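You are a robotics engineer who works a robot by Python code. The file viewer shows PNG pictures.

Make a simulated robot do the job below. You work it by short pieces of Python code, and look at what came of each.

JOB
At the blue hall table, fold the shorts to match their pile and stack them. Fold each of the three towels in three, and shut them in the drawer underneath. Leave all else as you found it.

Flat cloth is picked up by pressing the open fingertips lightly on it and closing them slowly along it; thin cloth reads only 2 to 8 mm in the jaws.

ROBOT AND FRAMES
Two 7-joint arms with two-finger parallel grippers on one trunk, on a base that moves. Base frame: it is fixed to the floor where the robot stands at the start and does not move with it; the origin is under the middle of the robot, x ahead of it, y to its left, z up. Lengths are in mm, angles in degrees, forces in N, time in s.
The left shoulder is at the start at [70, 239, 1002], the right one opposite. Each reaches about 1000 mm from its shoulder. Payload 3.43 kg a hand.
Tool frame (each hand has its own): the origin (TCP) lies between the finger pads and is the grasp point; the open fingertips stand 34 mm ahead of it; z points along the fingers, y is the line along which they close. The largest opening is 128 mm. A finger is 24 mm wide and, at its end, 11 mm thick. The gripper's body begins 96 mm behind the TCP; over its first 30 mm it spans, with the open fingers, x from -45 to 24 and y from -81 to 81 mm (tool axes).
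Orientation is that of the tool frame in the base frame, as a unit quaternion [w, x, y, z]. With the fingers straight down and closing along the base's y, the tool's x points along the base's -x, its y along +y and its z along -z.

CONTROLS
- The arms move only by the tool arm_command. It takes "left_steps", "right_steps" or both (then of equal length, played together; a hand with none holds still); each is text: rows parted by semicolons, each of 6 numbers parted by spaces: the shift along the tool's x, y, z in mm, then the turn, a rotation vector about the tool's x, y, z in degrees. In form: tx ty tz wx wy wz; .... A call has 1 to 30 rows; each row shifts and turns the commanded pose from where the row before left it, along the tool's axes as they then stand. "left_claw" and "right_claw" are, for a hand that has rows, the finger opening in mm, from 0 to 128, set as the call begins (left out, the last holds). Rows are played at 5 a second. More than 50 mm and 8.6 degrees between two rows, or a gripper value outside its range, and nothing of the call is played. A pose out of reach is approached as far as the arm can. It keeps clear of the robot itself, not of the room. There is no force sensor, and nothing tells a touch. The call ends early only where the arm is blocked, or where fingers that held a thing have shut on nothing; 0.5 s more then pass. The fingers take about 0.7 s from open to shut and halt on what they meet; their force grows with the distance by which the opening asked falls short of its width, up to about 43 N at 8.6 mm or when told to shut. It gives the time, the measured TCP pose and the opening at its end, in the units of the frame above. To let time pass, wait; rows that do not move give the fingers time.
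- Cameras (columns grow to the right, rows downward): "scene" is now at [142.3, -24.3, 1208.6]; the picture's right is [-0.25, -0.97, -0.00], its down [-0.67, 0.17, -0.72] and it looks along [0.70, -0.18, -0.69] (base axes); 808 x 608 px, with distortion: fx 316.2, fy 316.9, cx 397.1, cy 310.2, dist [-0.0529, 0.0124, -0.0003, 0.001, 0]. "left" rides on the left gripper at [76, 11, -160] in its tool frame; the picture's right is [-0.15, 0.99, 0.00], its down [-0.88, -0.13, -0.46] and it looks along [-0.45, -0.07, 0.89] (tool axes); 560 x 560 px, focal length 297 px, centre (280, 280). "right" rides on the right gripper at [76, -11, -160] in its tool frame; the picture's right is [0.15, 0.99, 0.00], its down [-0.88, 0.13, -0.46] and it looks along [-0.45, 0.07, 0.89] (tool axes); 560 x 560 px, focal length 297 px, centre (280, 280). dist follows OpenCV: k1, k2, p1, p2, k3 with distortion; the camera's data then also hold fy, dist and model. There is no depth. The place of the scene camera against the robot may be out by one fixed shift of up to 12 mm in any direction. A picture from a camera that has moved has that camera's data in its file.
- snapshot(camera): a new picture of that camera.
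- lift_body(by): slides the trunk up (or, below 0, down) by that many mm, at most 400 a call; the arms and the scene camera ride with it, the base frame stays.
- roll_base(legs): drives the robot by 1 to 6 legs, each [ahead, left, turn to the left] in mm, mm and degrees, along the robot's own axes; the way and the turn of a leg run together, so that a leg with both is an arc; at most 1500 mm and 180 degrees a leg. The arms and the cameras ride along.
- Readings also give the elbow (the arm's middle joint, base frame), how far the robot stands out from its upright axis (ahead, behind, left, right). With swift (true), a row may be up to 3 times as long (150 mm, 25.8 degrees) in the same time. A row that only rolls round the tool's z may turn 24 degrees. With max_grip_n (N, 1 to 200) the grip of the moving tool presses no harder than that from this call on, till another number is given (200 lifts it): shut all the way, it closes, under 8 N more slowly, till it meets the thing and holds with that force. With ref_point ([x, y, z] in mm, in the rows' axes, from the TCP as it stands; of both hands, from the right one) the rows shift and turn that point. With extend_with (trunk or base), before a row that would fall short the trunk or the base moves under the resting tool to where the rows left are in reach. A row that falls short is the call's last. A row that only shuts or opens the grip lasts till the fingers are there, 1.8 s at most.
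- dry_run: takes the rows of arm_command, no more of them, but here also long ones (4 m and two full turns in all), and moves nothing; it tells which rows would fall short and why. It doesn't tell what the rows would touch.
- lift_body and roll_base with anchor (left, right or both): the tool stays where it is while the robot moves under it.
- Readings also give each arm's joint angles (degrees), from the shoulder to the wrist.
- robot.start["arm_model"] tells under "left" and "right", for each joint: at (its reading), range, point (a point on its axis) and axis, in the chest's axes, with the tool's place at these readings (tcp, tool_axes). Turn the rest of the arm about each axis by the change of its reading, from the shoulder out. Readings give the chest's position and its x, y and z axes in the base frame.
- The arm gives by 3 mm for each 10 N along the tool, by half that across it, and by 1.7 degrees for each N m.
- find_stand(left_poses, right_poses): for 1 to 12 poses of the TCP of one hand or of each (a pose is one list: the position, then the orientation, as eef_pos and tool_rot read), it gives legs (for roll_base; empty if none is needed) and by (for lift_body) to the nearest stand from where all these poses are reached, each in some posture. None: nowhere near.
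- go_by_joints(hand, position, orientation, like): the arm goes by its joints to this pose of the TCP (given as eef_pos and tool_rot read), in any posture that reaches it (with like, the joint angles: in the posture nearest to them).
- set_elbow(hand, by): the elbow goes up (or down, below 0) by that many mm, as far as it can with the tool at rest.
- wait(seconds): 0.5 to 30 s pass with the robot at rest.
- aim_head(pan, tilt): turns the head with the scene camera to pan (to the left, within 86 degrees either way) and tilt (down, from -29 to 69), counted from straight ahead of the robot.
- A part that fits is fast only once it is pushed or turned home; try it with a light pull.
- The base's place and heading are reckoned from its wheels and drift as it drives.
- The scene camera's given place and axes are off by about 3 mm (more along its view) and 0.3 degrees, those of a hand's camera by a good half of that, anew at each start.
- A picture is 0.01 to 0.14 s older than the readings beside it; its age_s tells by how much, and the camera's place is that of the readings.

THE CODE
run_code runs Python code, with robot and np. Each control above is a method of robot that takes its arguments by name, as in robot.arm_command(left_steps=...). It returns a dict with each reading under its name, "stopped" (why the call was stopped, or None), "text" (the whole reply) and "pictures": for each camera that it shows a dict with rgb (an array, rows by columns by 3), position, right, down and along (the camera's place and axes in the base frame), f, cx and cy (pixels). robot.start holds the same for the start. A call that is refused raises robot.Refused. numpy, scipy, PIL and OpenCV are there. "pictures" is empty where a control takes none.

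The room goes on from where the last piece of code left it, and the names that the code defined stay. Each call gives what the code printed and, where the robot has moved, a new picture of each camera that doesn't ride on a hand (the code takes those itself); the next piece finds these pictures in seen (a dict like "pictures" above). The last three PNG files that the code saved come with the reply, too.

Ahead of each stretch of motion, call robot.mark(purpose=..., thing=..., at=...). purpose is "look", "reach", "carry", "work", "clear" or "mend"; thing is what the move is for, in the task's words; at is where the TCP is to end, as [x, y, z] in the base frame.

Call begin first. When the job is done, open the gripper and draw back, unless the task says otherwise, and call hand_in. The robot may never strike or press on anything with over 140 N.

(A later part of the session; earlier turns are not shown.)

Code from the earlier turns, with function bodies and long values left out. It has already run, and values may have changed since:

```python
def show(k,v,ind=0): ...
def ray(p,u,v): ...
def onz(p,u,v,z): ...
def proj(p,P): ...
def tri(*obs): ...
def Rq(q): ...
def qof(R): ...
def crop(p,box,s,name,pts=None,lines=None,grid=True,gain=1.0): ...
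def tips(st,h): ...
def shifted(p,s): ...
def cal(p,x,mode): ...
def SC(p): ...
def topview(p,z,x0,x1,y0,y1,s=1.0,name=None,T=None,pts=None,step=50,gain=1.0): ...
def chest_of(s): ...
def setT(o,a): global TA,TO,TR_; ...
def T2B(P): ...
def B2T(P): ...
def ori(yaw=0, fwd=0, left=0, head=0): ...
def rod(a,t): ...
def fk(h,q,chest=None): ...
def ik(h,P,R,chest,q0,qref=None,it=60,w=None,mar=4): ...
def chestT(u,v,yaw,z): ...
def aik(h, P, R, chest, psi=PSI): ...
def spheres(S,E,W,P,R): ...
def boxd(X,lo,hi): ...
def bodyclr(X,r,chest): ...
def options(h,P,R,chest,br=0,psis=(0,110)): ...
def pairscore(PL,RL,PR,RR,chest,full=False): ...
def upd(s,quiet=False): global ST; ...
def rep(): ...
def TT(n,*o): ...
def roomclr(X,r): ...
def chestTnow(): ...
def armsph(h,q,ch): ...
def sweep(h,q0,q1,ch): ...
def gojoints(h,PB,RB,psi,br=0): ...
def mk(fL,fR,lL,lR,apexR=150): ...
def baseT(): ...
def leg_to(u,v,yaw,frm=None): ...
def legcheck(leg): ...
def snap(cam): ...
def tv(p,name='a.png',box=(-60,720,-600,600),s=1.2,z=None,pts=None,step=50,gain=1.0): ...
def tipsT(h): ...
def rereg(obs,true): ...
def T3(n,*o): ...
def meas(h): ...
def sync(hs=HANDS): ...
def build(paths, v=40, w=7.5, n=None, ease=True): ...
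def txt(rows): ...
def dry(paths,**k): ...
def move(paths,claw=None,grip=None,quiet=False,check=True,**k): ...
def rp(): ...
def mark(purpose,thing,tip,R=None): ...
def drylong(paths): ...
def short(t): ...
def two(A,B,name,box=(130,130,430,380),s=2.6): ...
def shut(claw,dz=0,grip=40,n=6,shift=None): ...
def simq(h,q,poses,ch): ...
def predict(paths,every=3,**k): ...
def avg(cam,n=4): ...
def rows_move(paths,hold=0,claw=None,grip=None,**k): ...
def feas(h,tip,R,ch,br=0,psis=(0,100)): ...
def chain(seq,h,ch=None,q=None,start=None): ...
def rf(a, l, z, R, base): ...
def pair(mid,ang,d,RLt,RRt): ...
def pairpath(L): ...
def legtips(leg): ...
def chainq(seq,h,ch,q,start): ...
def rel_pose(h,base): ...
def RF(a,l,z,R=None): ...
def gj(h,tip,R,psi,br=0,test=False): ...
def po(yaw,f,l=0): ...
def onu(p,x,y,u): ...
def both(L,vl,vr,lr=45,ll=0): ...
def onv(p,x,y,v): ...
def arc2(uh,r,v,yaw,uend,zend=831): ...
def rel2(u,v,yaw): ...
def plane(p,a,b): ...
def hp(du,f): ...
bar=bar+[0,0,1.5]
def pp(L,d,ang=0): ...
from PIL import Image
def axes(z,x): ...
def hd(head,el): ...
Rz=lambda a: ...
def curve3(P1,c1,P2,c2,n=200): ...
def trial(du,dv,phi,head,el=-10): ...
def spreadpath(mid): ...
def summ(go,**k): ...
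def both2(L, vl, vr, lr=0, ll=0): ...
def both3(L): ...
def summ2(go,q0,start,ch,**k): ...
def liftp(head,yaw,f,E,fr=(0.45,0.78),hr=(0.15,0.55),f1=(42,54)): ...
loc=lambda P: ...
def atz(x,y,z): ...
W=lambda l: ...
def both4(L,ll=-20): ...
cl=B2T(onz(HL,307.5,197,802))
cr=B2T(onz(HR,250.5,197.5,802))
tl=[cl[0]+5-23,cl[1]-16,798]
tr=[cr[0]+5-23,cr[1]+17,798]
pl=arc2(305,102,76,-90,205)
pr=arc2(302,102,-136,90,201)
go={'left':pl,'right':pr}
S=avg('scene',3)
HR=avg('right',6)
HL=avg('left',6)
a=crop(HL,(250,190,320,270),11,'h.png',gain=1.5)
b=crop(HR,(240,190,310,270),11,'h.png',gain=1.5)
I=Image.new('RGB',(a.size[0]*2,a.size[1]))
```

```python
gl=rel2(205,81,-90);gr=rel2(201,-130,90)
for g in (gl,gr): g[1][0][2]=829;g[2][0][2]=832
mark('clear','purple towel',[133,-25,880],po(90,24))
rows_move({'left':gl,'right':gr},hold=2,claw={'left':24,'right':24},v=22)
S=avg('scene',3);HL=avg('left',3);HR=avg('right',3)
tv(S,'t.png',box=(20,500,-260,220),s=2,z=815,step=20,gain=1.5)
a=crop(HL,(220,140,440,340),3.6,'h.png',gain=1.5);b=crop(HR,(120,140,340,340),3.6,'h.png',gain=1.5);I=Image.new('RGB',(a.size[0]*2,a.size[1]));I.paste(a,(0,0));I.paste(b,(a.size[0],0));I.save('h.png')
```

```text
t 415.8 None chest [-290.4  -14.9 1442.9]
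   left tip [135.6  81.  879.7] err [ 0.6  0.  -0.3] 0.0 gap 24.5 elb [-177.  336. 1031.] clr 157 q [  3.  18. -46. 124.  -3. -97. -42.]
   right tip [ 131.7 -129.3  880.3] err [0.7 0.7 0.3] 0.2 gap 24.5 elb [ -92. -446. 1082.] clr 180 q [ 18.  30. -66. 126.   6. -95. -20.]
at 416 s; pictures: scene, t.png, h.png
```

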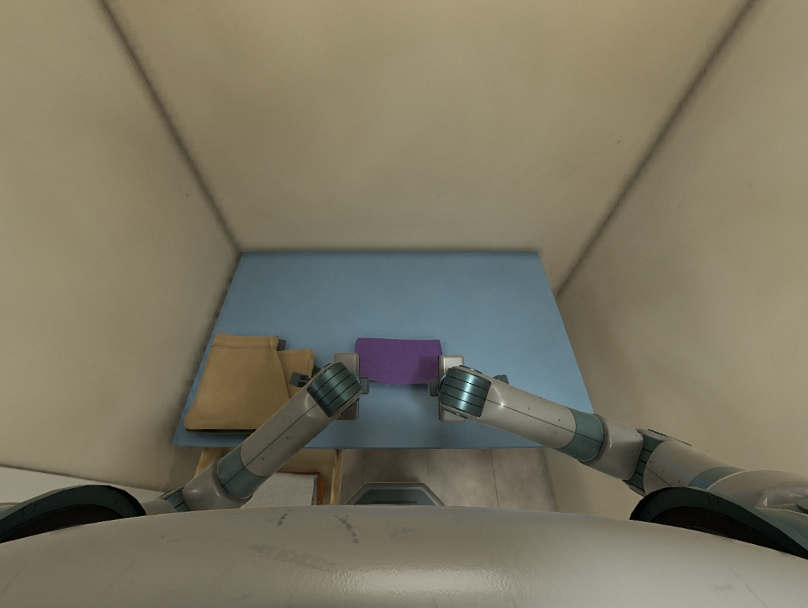

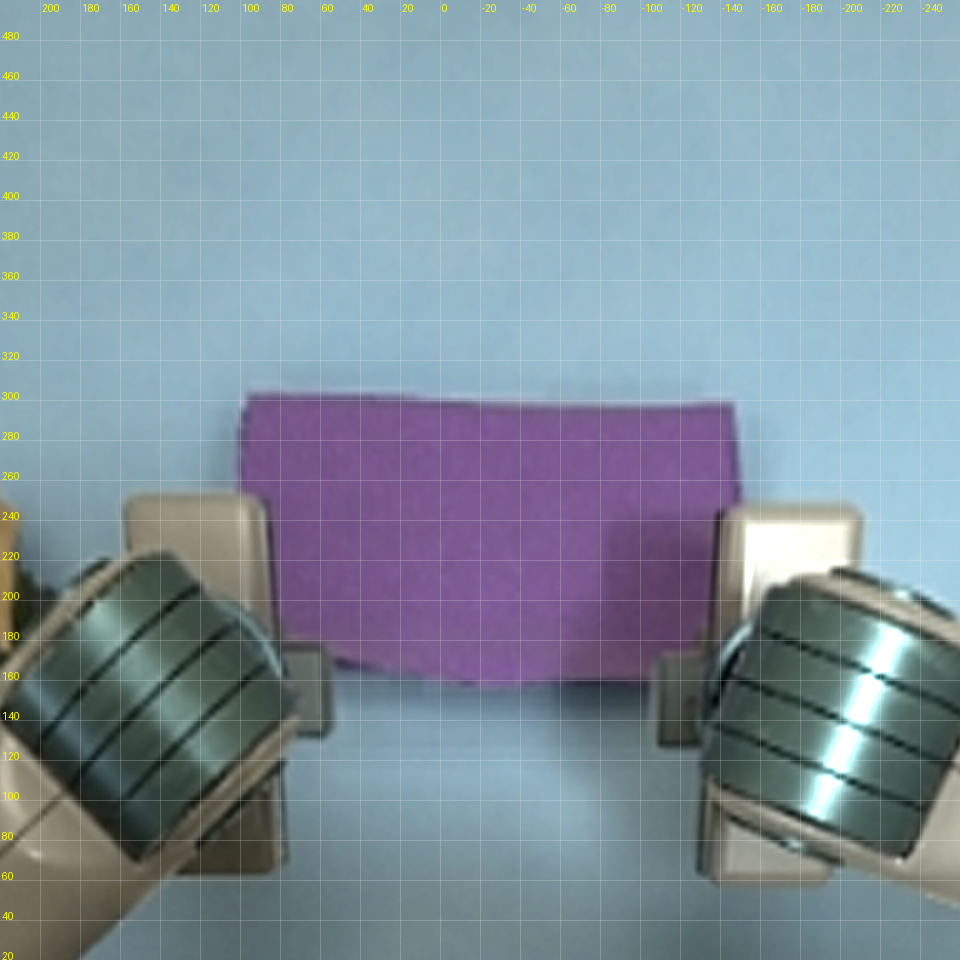

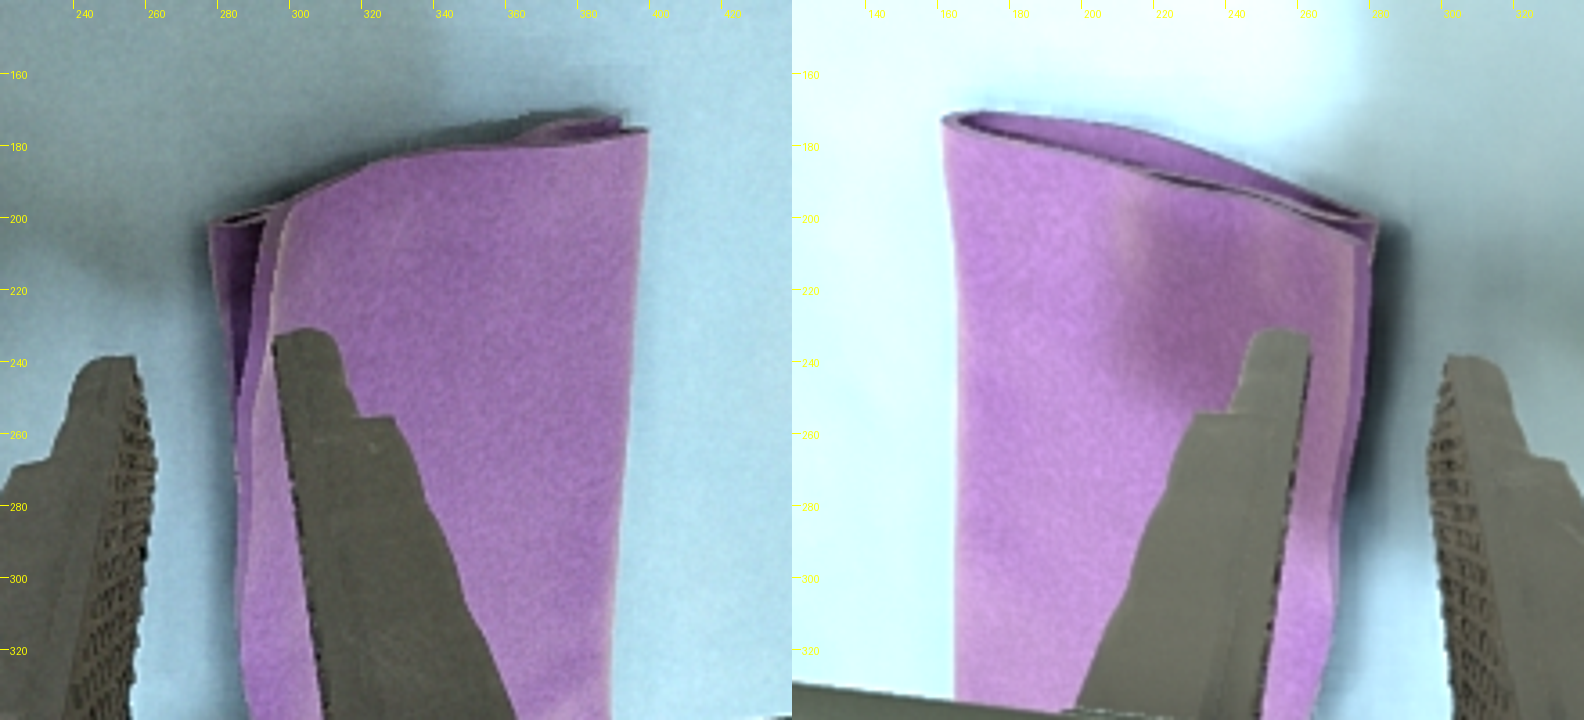

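```python
el=B2T(onz(HL,282,230,812));er=B2T(onz(HR,279,228,815));print(el.round(),er.round())
ul=el[0]-5+29.5;ur=er[0]-5+29.5
go={'left':[([ul-10,72,848],po(-90,14)),([ul,72,802],po(-90,10))],'right':[([ur-10,-121,848],po(90,14)),([ur,-121,802],po(90,10))]}
mark('reach','purple towel',[ul,-24,802],po(90,10))
move(go,claw={'left':60,'right':60},v=22)
H1=snap('left');H2=snap('right')
shut({'left':0,'right':0},dz=1,grip=30,n=6)
HL=avg('left',2);HR=avg('right',2)
def two2(A,B,name,box,s,gain=1.5):
    a=crop(A,box,s,name,gain=gain);b=crop(B,box,s,name,gain=gain);I=Image.new('RGB',(a.size[0]*2,a.size[1]));I.paste(a,(0,0));I.paste(b,(a.size[0],0));I.save(name)
two2(H1,H2,'h1.png',(160,170,400,320),3.3)
two2(HL,HR,'h.png',(160,170,400,320),3.3)
```

```text
[167.  73. 812.] [ 160. -123.  815.]
t 417.5 None chest [-292.3  -14.9 1443.5]
   left tip [192.2  72.2 807. ] err [1.1 0.2 5. ] 0.2 gap 60.2 elb [-106.  298. 1037.] clr 160 q [ 13.  12. -42. 100.  12. -94. -47.]
   right tip [ 185.2 -120.4  807.2] err [0.3 0.6 5.2] 0.1 gap 59.2 elb [ -43. -406. 1084.] clr 186 q [ 24.  24. -61. 103.  24. -88. -30.]
t 419.3 None chest [-290.6  -14.9 1443.1]
   left tip [194.7  71.8 806.9] err [ 3.6 -0.2  3.9] 0.5 gap 12.2 elb [-106.  298. 1037.] clr 159 q [ 13.  12. -42. 101.  11. -94. -47.]
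   right tip [ 188.  -119.6  807.4] err [3.2 1.4 4.4] 0.6 gap 12.8 elb [ -43. -406. 1084.] clr 185 q [ 24.  25. -61. 103.  24. -88. -30.]
at 419 s; pictures: scene, h1.png, h.png
```

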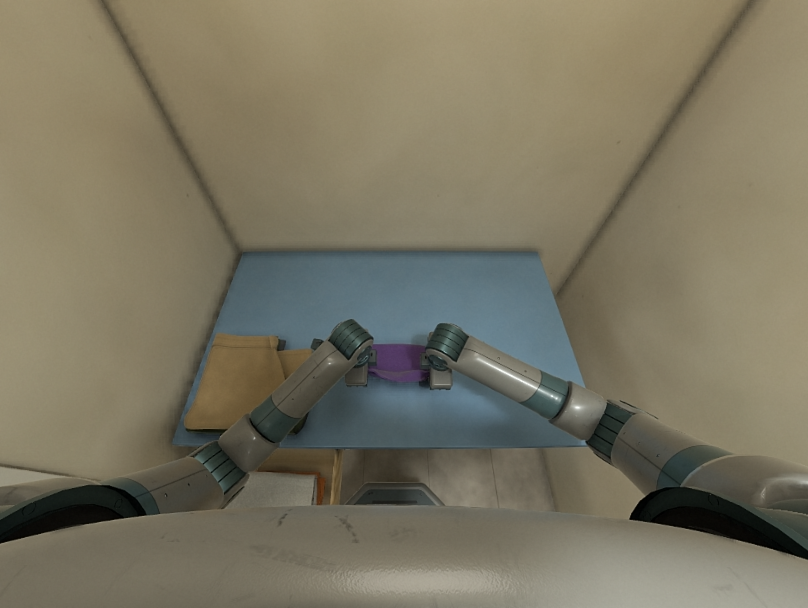

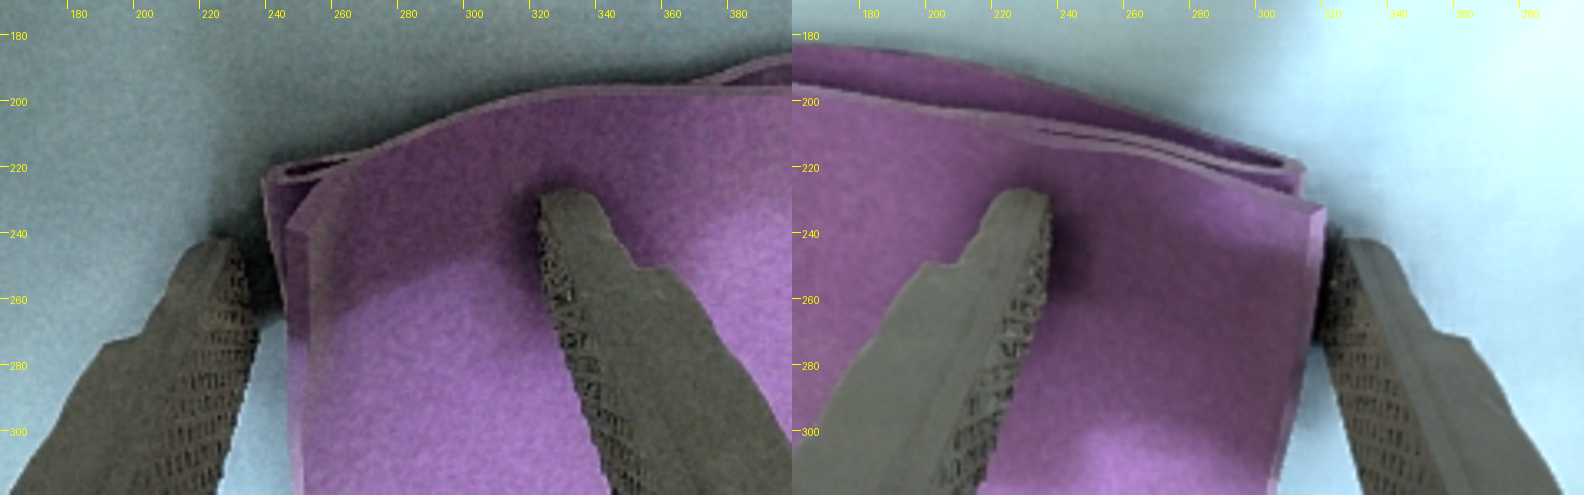

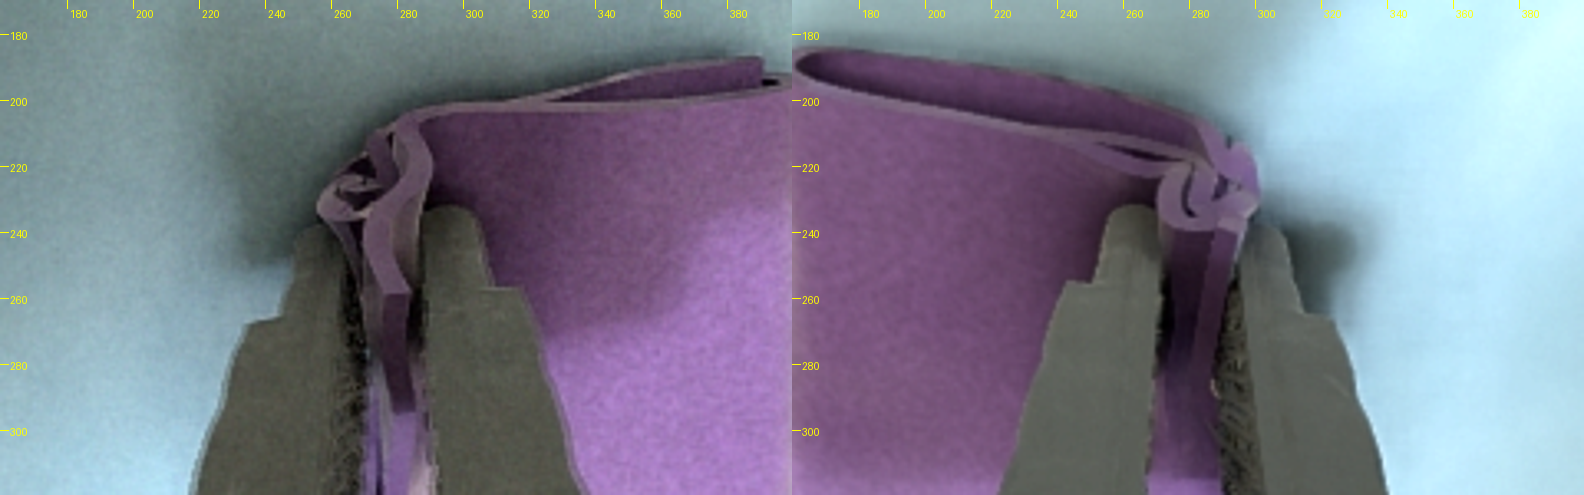

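```python
mark('carry','purple towel',[-136,316,720],po(90,23))
move(pp([(191,-24.5,850,15),(178,-24.5,925,24)],193),v=30)
S=snap('scene');HL=snap('left');HR=snap('right')
two2(HL,HR,'h.png',(160,130,400,330),3.3)
l1=leg_to(-400,10,0);l2=leg_to(-520,105,0,frm=(-400,10,0));print(l1,l2);legcheck(l1);legtips(l1)
```

```text
t 421.4 None chest [-289.5  -15.  1442.9]
   left tip [178.9  71.5 924.5] err [ 0.9 -0.5 -0.5] 0.2 gap 9.7 elb [-121.  318. 1037.] clr 166 q [  11.   16.  -45.  124.    2. -104.  -43.]
   right tip [ 179.2 -120.1  925. ] err [ 1.2  0.9 -0. ] 0.4 gap 10.9 elb [ -46. -429. 1093.] clr 195 q [  25.   28.  -62.  125.   14. -100.  -22.]
[-104.1, 25.7, -0.12] [-120.0, 95.0, 0.0]
   [-295.8  -15.6] [169, 196]
   [-313.2  -11.4] [171, 200]
   [-330.6   -7.1] [167, 193]
   [-347.9   -2.9] [163, 182]
   [-365.3    1.4] [159, 171]
   [-382.6    5.7] [156, 160]
   [-400.   10.] [155, 151]
   [array([179.,  71., 924.]), array([ 179., -120.,  925.])]
   [array([162.,  76., 924.]), array([ 162., -116.,  925.])]
   [array([144.,  80., 924.]), array([ 144., -112.,  925.])]
   [array([127.,  84., 924.]), array([ 127., -108.,  925.])]
   [array([110.,  88., 924.]), array([ 110., -104.,  925.])]
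   [array([ 92.,  92., 924.]), array([  92., -100.,  925.])]
   [array([ 75.,  96., 924.]), array([ 75., -95., 925.])]
at 422 s; pictures: scene, h.png
```

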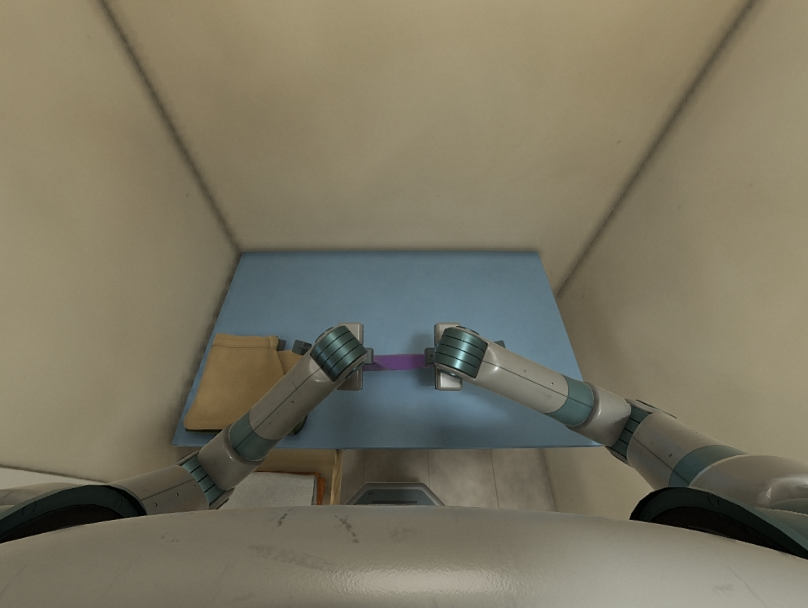

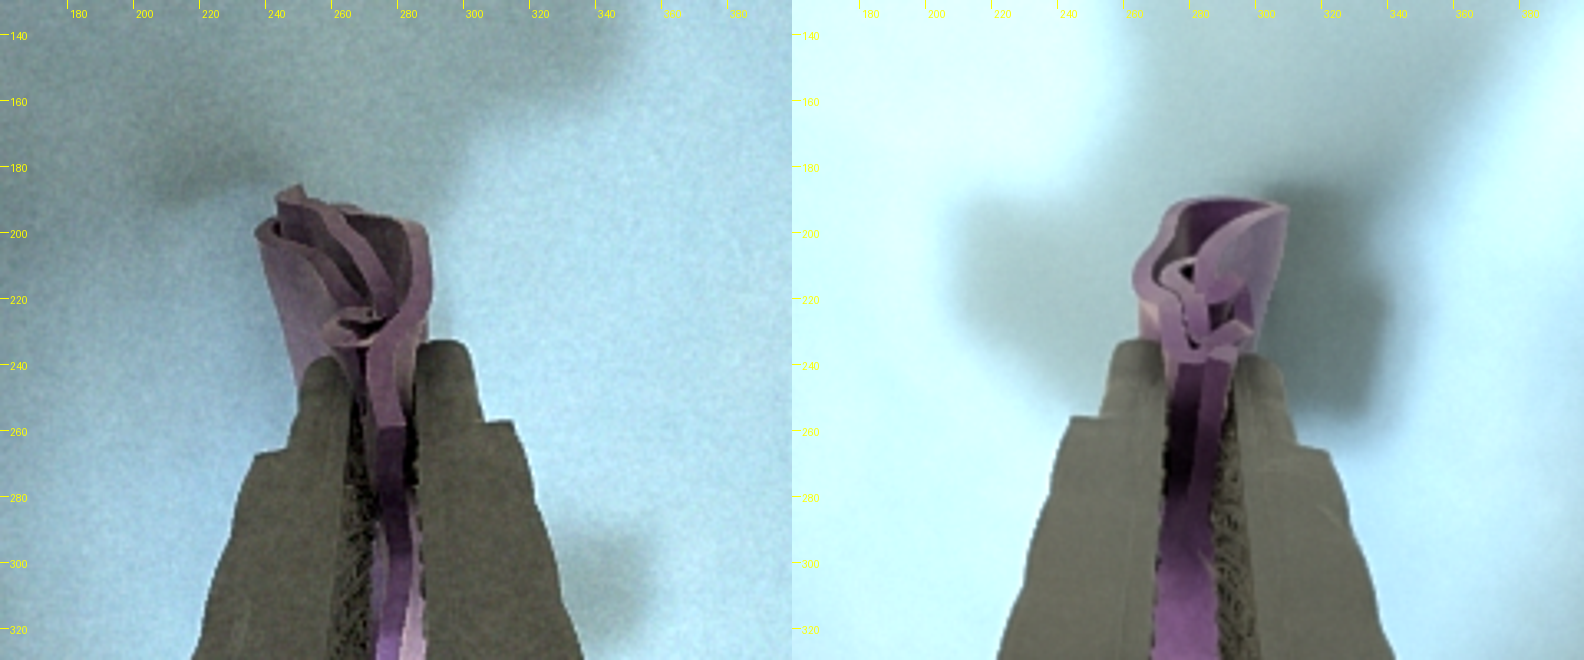

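```python
leg=leg_to(-520,105,0);print(leg)
s=robot.roll_base(legs=[leg]);upd(s,True);print(s['stopped']);sync();rp();print(baseT())
S=avg('scene',3);HL=avg('left',3)
tv(S,'a.png')
tv(S,'t.png',box=(-340,60,60,560),s=2.2,z=698,step=20,gain=1.3)
crop(HL,(0,0,560,380),2,'hl.png',gain=1.2)
```

```text
[-224.0, 120.9, -0.12]
None
t 425.3 None chest [-515.1  108.6 1442.9]
   left tip [-46.7 194.3 924.4] err [0. 0. 0.] 0.0 gap 9.7 elb [-346.  442. 1037.] clr 132 q [  11.   16.  -45.  124.    2. -104.  -43.]
   right tip [-47.   2. 925.] err [0. 0. 0.] 0.0 gap 10.9 elb [-273. -306. 1093.] clr 119 q [  25.   28.  -62.  125.   14. -100.  -22.]
(np.float64(-519.8858546903958), np.float64(110.63645139202434), np.float64(0.21730738778184033))
at 426 s; pictures: scene, a.png, t.png, hl.png
```

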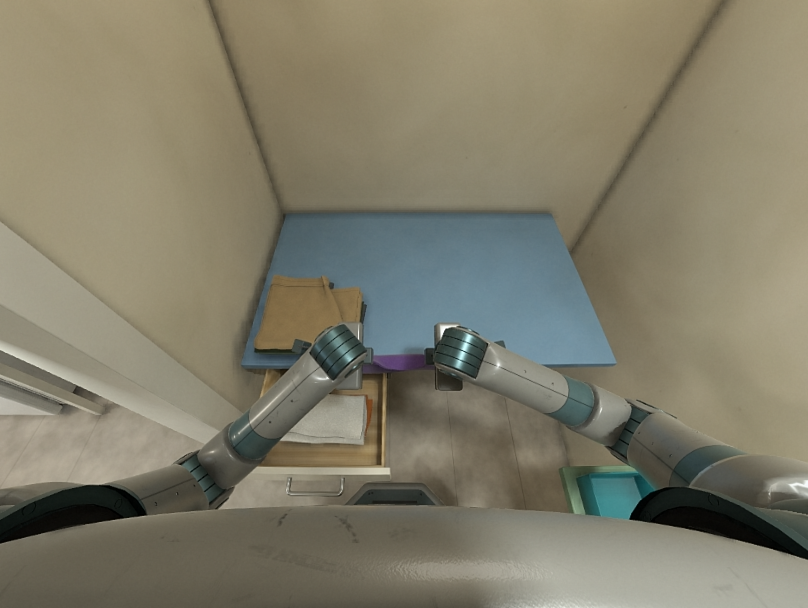

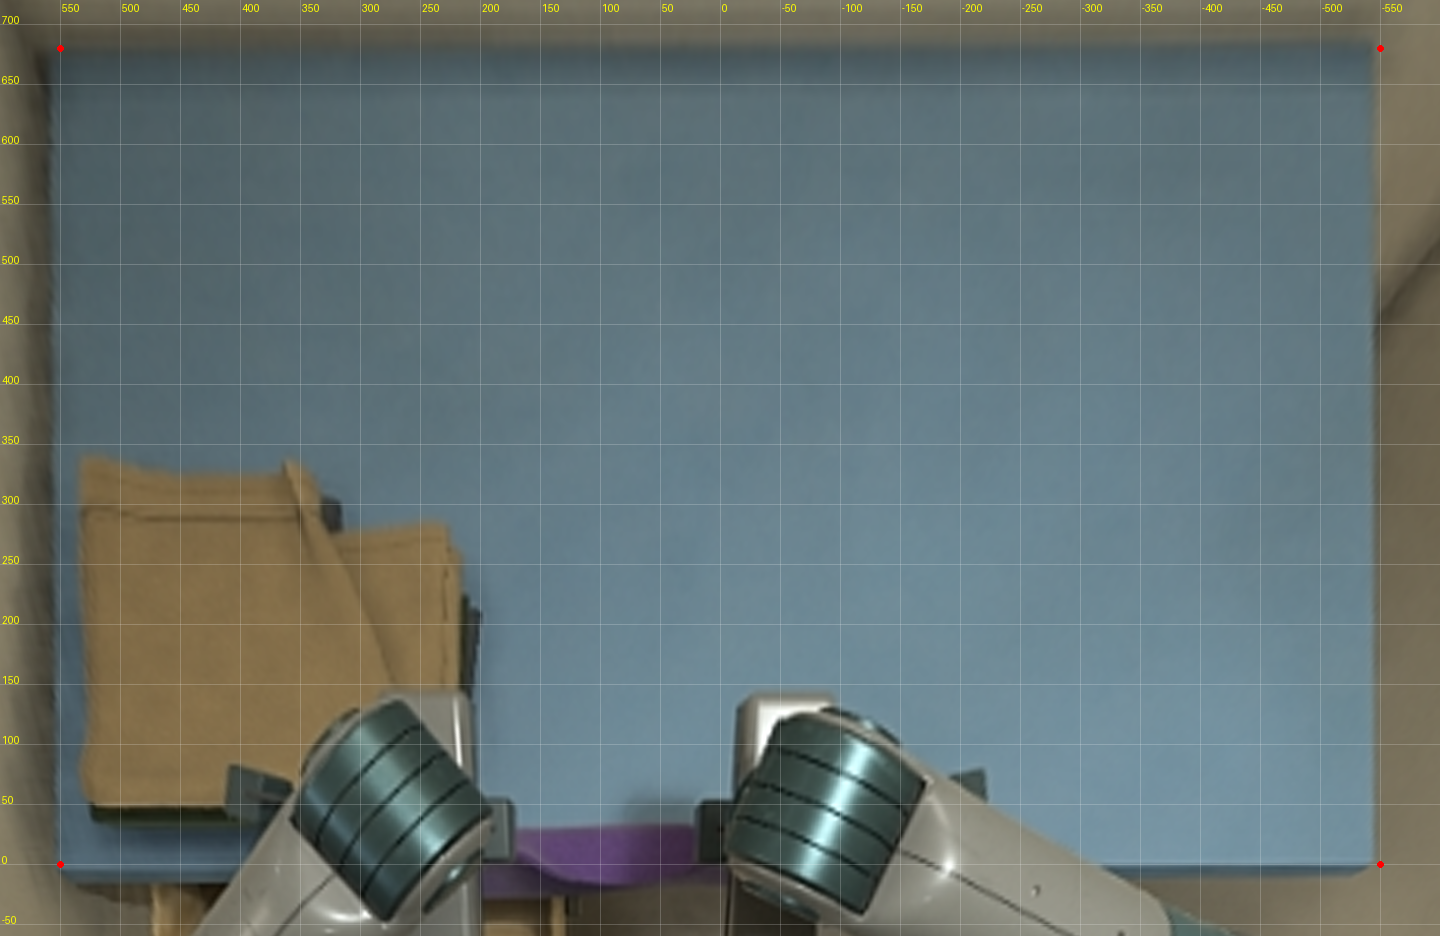

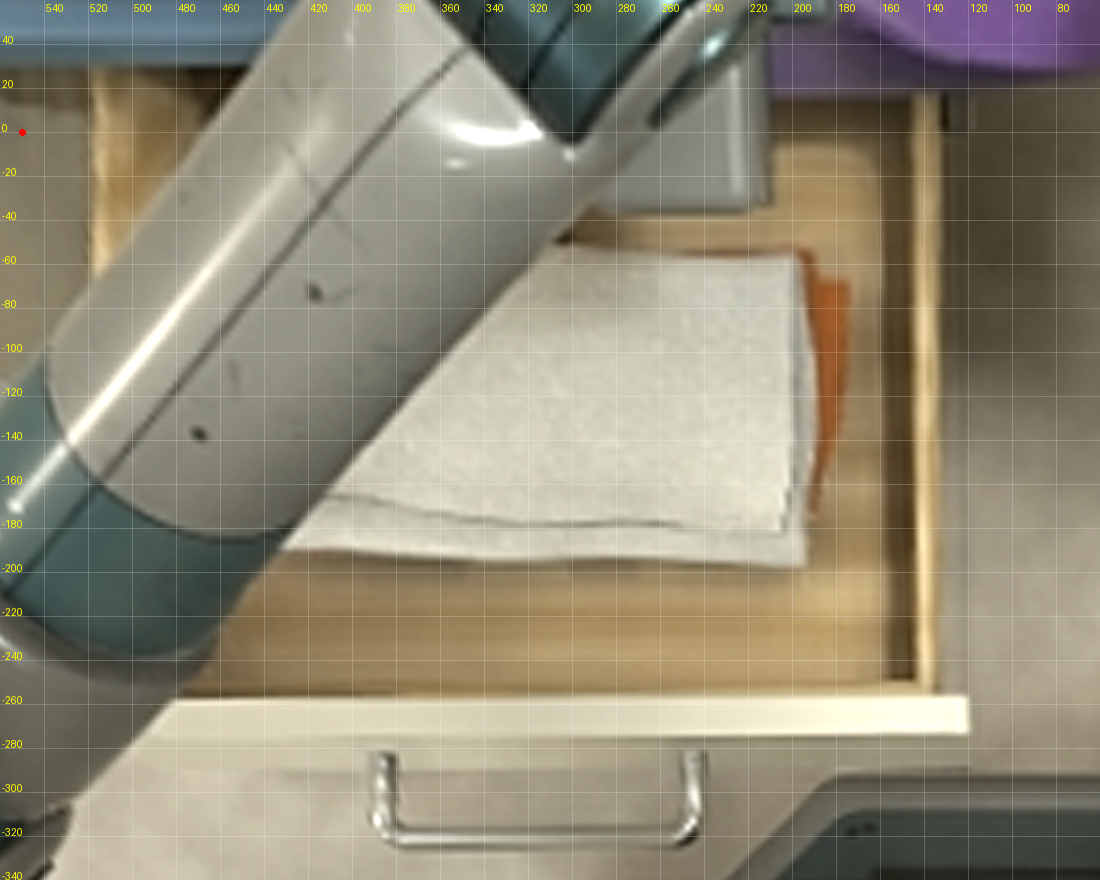

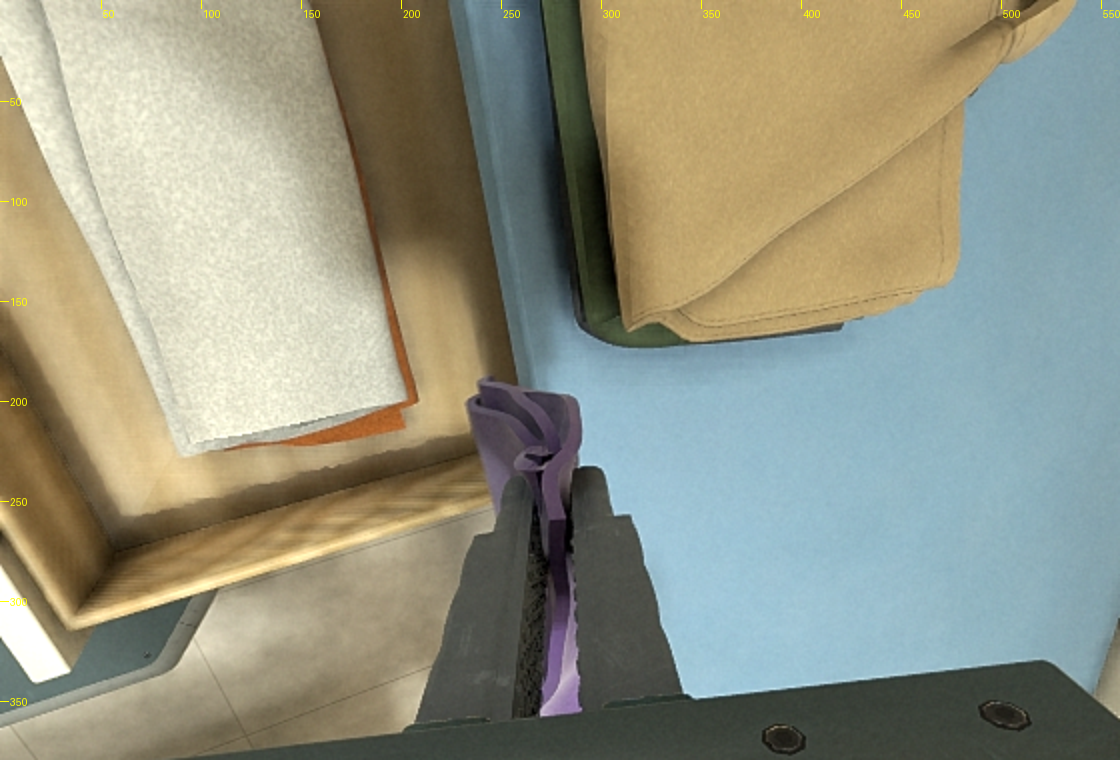

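```python
for P in ([-56,200,698],[-198,195,698],[-182,206,698]): print(proj(S,T2B(np.array([P]))).round(1))
crop(S,(340,385,390,455),12,'s.png',gain=1.2)
f=proj(S,T2B(np.array([[-56,200,698.]])))[0];n_=proj(S,T2B(np.array([[-198,195,698.]])))[0];m_=proj(S,T2B(np.array([[-182,206,698.]])))[0]
T3('far',(S,*f),(HL,202,199));T3('near',(S,*n_),(HL,89,227));T3('top flap',(S,*m_),(HL,95,221))
CARRY=[(-62,195,922,25),(-74,290,900,24),(-74,316,855,23),(-70,316,815,25),(-74,316,792,27)]
LAY=[(-100,316,757,27),(-138,316,720,23)]
summ(pp(CARRY+LAY,193),v=30)
```

```text
[[363.8 395.3]]
[[362.8 444.6]]
[[359.2 438.6]]
far [-58.7 201.7 699. ] [2.9, 2.9]
near [-197.8  198.   690.2] [2.7, 2.7]
top flap [-185.7  206.6  709.2] [2.3, 2.3]
   left 15 q [-14.  36. -32. 105.   6. -56. -47.] elb [-504.  590. 1092.] clr 49 93 mar [ 52.  40. 103.  13. 146.  12. 124.] dq 6.0 e 0
   right 15 q [ 16.   1. -80.  82.  -7. -80.  -9.] elb [-323. -103. 1033.] clr 106 14 mar [ 82.  24.  67.  20. 151.   9. 150.] dq 5.0 e 0
   dist [192, 192, 192, 193, 193, 193, 193, 192, 192, 193, 193, 193, 193, 193, 193]
at 426 s; pictures: s.png
```

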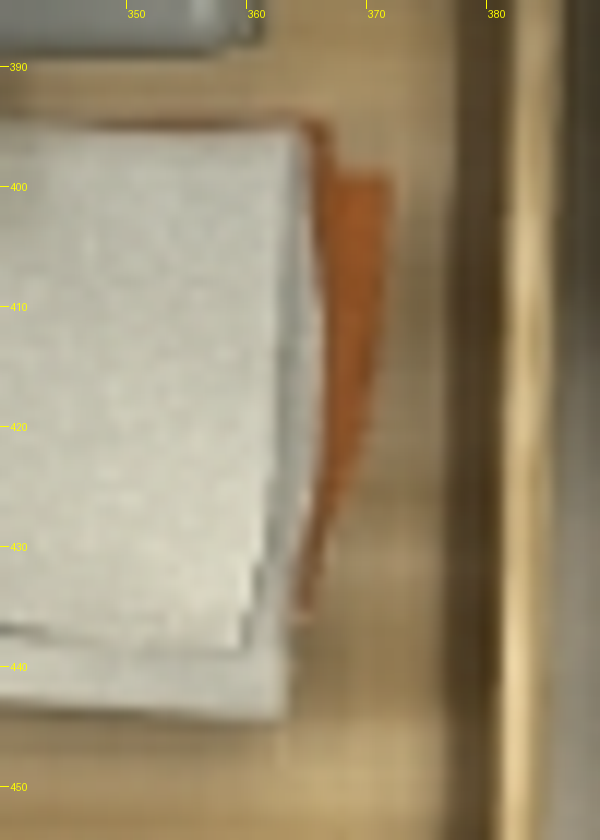

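```python
mark('carry','purple towel',[-138,316,720],po(90,23))
move(pp(CARRY+LAY,193),v=26)
HL=avg('left',2);HR=avg('right',2)
two2(HL,HR,'h1.png',(130,130,430,350),2.8,1.3)
```

```text
t 429.6 None chest [-517.1  111.5 1442.7]
   left tip [-138.3  413.1  719.2] err [-0.3  0.6 -0.8] 0.4 gap 9.7 elb [-505.  591. 1093.] clr 55 q [-14.  37. -32. 106.   6. -56. -47.]
   right tip [-138.6  221.   720. ] err [-0.6  1.5  0. ] 0.2 gap 10.0 elb [-325. -103. 1033.] clr 157 q [ 16.   1. -80.  82.  -7. -80.  -9.]
at 430 s; pictures: scene, h1.png
```

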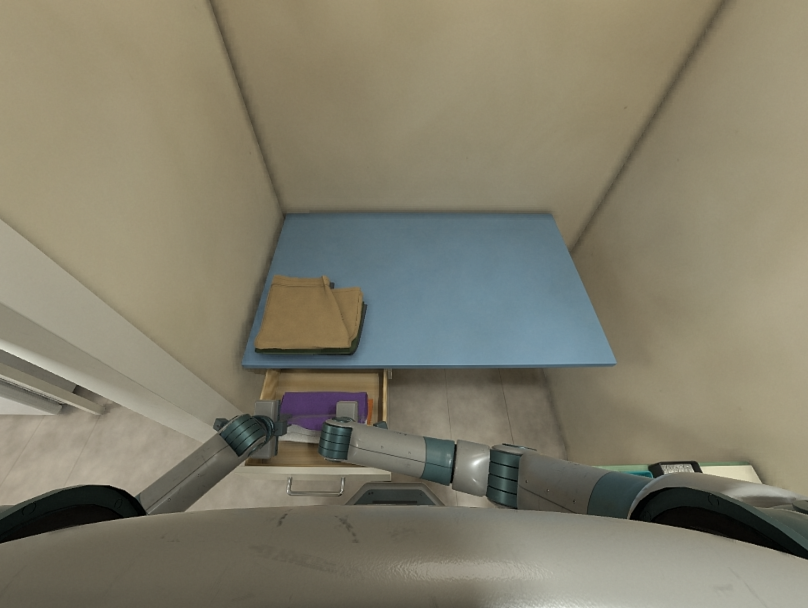

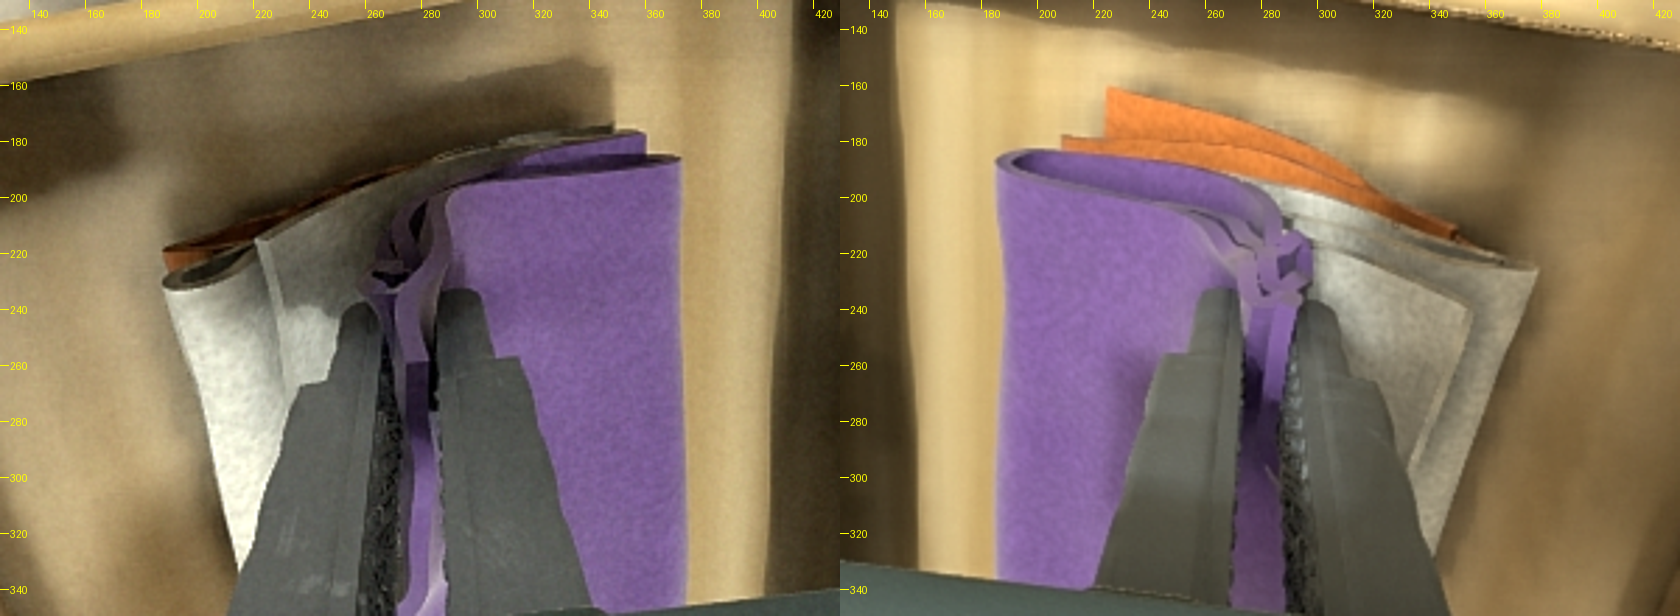

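```python
print(bar);bar=np.array([-38.5,318,708.])
g=pp([(-141,316,721,22),(-165,316,723,14),(-194,316,729,6),(-198,316,778,8)],193)
tip,Rh=hp(-284,30);preh=tip-62*Rh.apply([0,0,1]);print(tip,preh)
g['left']+=[([-235,405,822],po(-90,14)),([-305,360,815],po(-90,24)),(preh+[0,0,12],Rh)]
g['right']+=[([-185,190,835],po(90,16)),([-160,90,890],po(90,26)),([-130,-20,925],po(90,34))]
predict(g,every=2,v=30)
```

```text
[-38.5 314.  708. ]
[-313.5  318.   692.4] [-344.5  318.   746.1]
left 15 rows
    1 [-174.  412.  724.] q [-11.  38. -34. 108.  16. -67. -49.] e 0 elb [-487.  603. 1096.] clr 57 158
    3 [-197.  412.  765.] q [-11.  41. -33. 116.  21. -76. -47.] e 0 elb [-487.  621. 1109.] clr 60 150
    5 [-223.  408.  817.] q [-18.  45. -31. 128.  15. -78. -42.] e 0 elb [-520.  641. 1133.] clr 90 126
    7 [-261.  393.  821.] q [-27.  44. -32. 132.   3. -73. -38.] e 0 elb [-568.  637. 1143.] clr 143 88
    9 [-298.  366.  817.] q [-34.  40. -35. 132. -11. -68. -35.] e 0 elb [-617.  614. 1146.] clr 202 57
    11 [-323.  344.  802.] q [-39.  36. -36. 129. -22. -62. -33.] e 0 elb [-652.  589. 1146.] clr 244 35
    13 [-341.  323.  768.] q [-41.  31. -37. 121. -32. -55. -29.] e 0 elb [-675.  558. 1140.] clr 278 14
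    14 [-345.  318.  758.] q [-41.  30. -38. 119. -34. -53. -28.] e 0 elb [-679.  549. 1137.] clr 284 9
right 15 rows
    1 [-174.  220.  724.] q [ 16.   1. -76.  84.   4. -85. -14.] e 0 elb [-324. -102. 1034.] clr 156 15
    3 [-198.  220.  764.] q [ 16.   1. -75.  92.   9. -93. -15.] e 0 elb [-325. -106. 1034.] clr 152 18
    5 [-189.  201.  822.] q [  17.    4.  -77.  105.    4. -101.  -13.] e 0 elb [-320. -127. 1034.] clr 136 21
    7 [-176.  160.  858.] q [  17.    9.  -78.  115.    0. -105.  -12.] e 0 elb [-315. -167. 1038.] clr 110 32
    9 [-164.  104.  884.] q [  18.   17.  -78.  124.   -3. -106.  -12.] e 0 elb [-314. -222. 1048.] clr 88 33
    11 [-149.   50.  905.] q [  18.   25.  -78.  130.   -5. -104.  -12.] e 0 elb [-316. -278. 1065.] clr 90 39
    13 [-134.   -6.  922.] q [  19.   33.  -77.  135.   -7. -100.  -12.] e 0 elb [-323. -337. 1091.] clr 116 39
    14 [-130.  -20.  925.] q [ 19.  36. -77. 136.  -7. -98. -12.] e 0 elb [-326. -352. 1100.] clr 125 39
every row is in reach
at 430 s; pictures: scene
```

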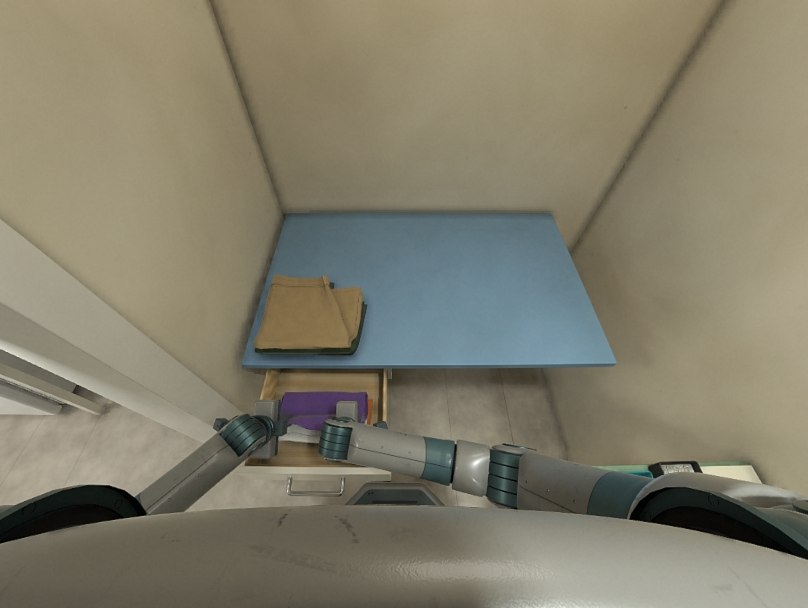

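```python
mark('clear','purple towel',preh+[0,0,12],Rh)
rows_move(g,hold=2,claw={'left':28,'right':30},v=28)
S=avg('scene',4);HL=avg('left',3);HR=avg('right',3)
tv(S,'t.png',box=(-340,60,60,560),s=2.2,z=712,step=20,gain=1.5)
two2(HL,HR,'h1.png',(100,60,560,380),1.8,1.3)
```

```text
t 434.7 None chest [-518.6  109.4 1442.4]
   left tip [-344.4  318.1  757.7] err [ 0.1  0.1 -0.4] 0.1 gap 27.7 elb [-681.  548. 1140.] clr 285 q [-41.  30. -37. 119. -34. -52. -28.]
   right tip [-131.   -19.6  925.6] err [-1.   0.4  0.6] 0.3 gap 30.1 elb [-325. -351. 1096.] clr 122 q [ 19.  35. -77. 136.  -8. -99. -12.]
at 435 s; pictures: scene, t.png, h1.png
```

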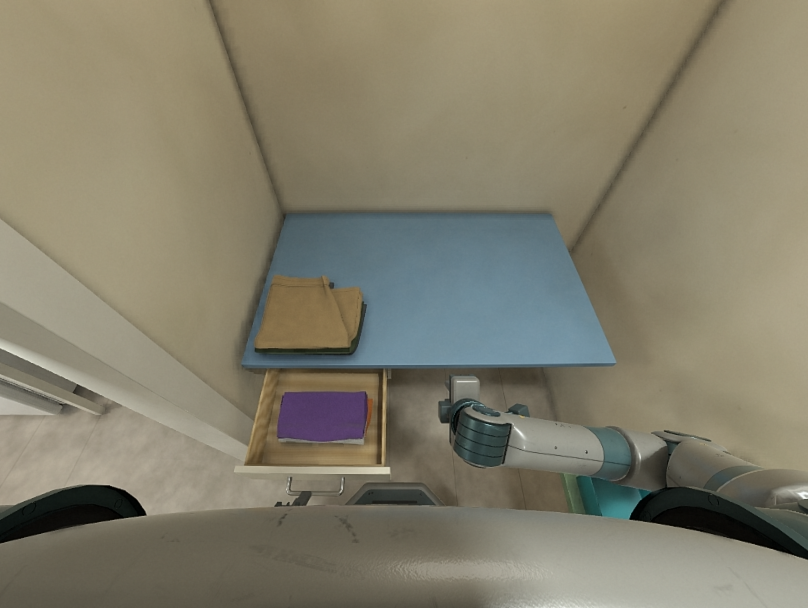

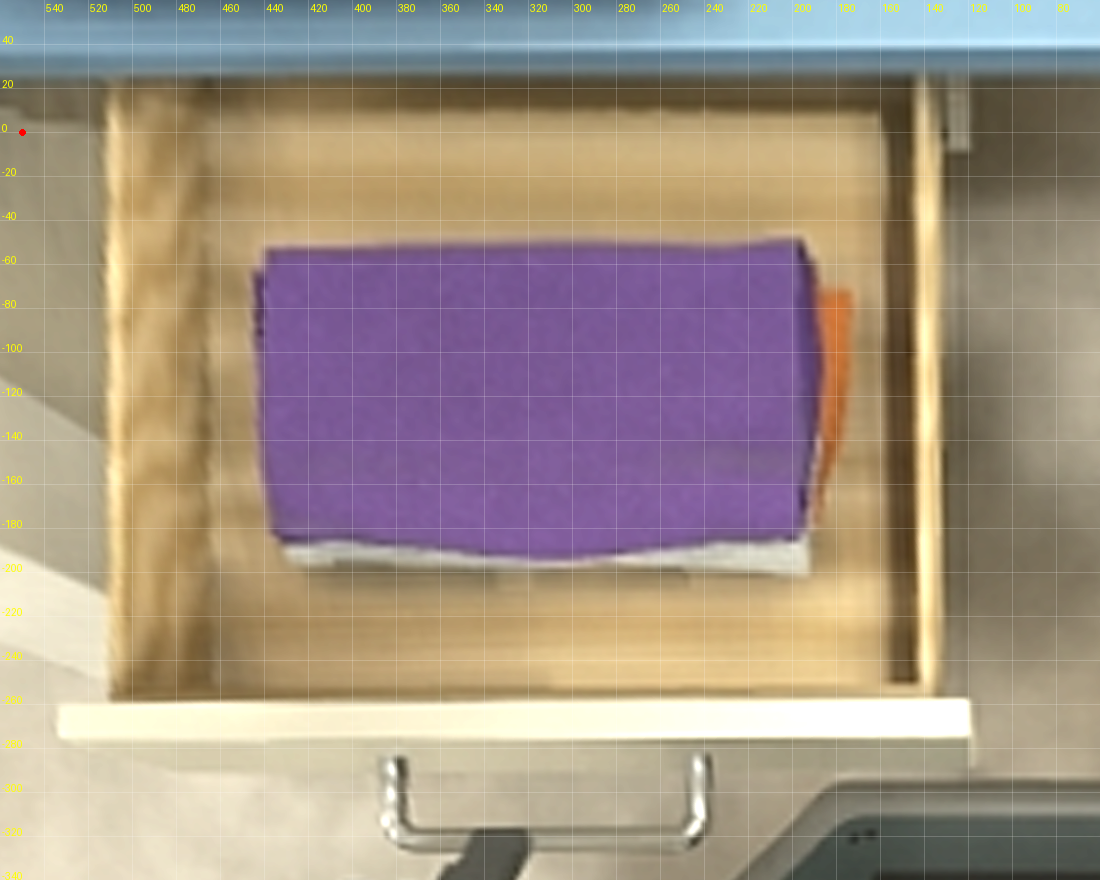

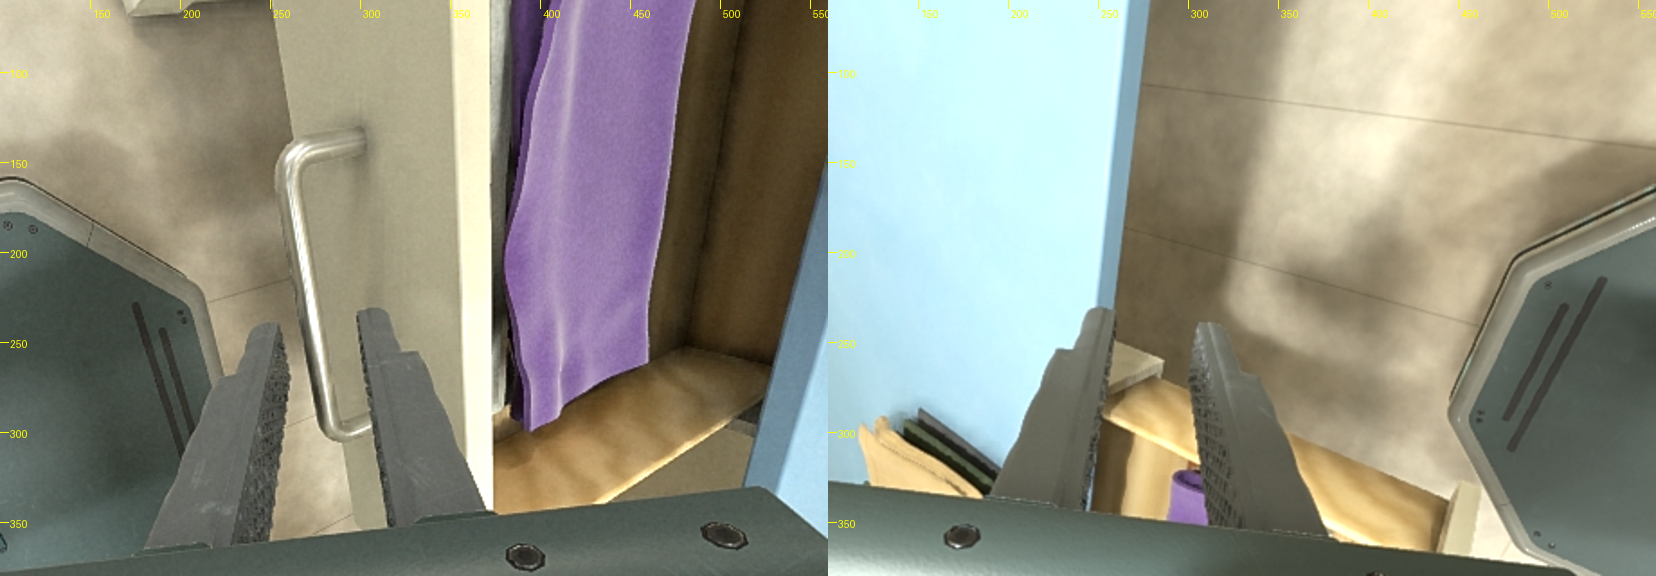

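```python
pj=lambda P:proj(S,T2B(np.array([P],float)))[0]
T3('near right',(S,*pj([-186,198,712])),(HL,393,299));T3('far right',(S,*pj([-49,198,712])),(HL,459,260))
T3('near mid',(S,*pj([-195,305,712])),(HL,380,205))
for x,y in[(411,270),(410,210),(413,150)]:print('crest',onu(HL,x,y,-150).round())
for x,y in[(261,175),(268,225),(277,275)]:print('bar',B2T(onz(HL,x,y,708)).round(1))
print('bar scene',pj([-322,318,708]))
crop(HL,(360,0,520,320),3.4,'hl.png',gain=1.3)
push=[hp(-220,35),hp(-120,45),hp(-30,55),hp(0,58)]
summ({'left':[hp(-284,30)]+push},v=25)
```

```text
near right [-188.5  196.9  722.2] [0.2, 0.2]
far right [-50.  197.4 713.6] [0.6, 0.6]
near mid [-193.1  307.   705.1] [0.5, 0.5]
crest [-150.  218.  715.]
crest [-150.  292.  709.]
crest [-150.  354.  709.]
bar [-325.1  363.9  708. ]
bar [-326.4  323.3  708. ]
bar [-326.   275.4  708. ]
bar scene [311.8 493.4]
   left 16 q [-13.  12. -23.  79. -65. -20.  -8.] elb [-516.  424. 1024.] clr 144 11 mar [ 26.  35. 110.  28.  99.  64. 145.] dq 6.0 e 0
at 435 s; pictures: hl.png
```

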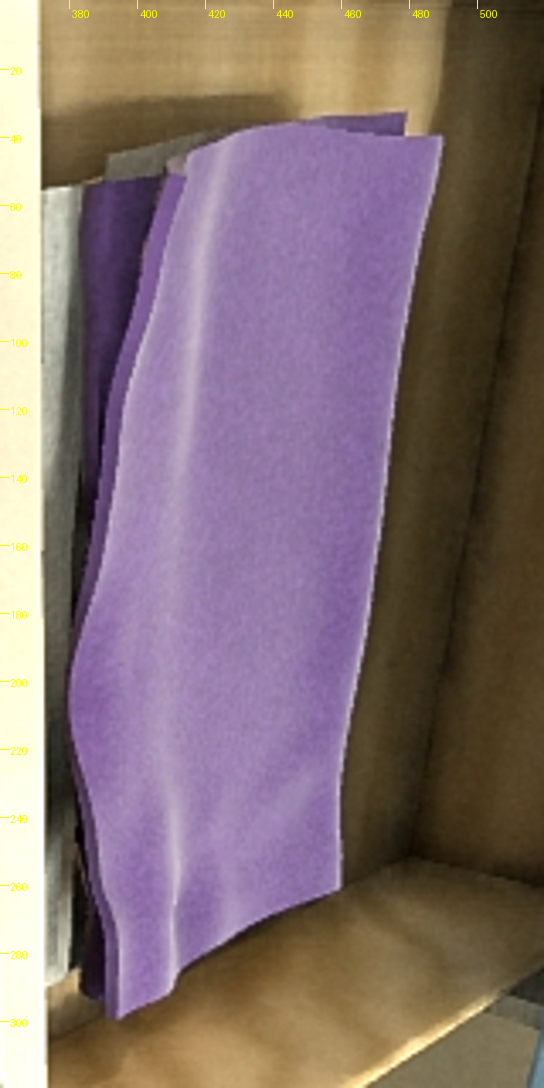

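```python
T3('near left',(S,*pj([-184,437,712])),(HL,412,47))
mark('reach','drawer',*hp(-288,30))
move({'left':[hp(-288,30)]},v=22)
H1=snap('left')
shut({'left':0},dz=0,grip=25,n=5)
H2=snap('left')
two(H1,H2,'h.png',box=(180,130,400,340),s=3.2)
```

```text
near left [-187.9  432.9  731.4] [2.8, 2.8]
t 436.1 None chest [-518.2  109.3 1442.4]
   left tip [-317.5  318.5  692.3] err [ 0.   0.5 -0.1] 0.1 gap 27.7 elb [-651.  525. 1107.] clr 264 q [-35.  27. -37. 106. -33. -46. -26.]
   right tip [-130.9  -19.5  925.6] err [-0.9  0.5  0.6] 0.3 gap 30.1 elb [-324. -351. 1096.] clr 122 q [ 19.  35. -77. 136.  -8. -99. -12.]
t 437.8 None chest [-518.   109.1 1442.4]
   left tip [-314.8  318.4  693.7] err [2.7 0.4 1.3] 0.8 gap 11.7 elb [-652.  524. 1107.] clr 264 q [-35.  27. -37. 106. -34. -45. -26.]
   right tip [-130.7  -19.7  925.4] err [-0.7  0.3  0.4] 0.3 gap 30.1 elb [-325. -351. 1096.] clr 122 q [ 19.  35. -77. 136.  -8. -99. -12.]
at 438 s; pictures: scene, h.png
```

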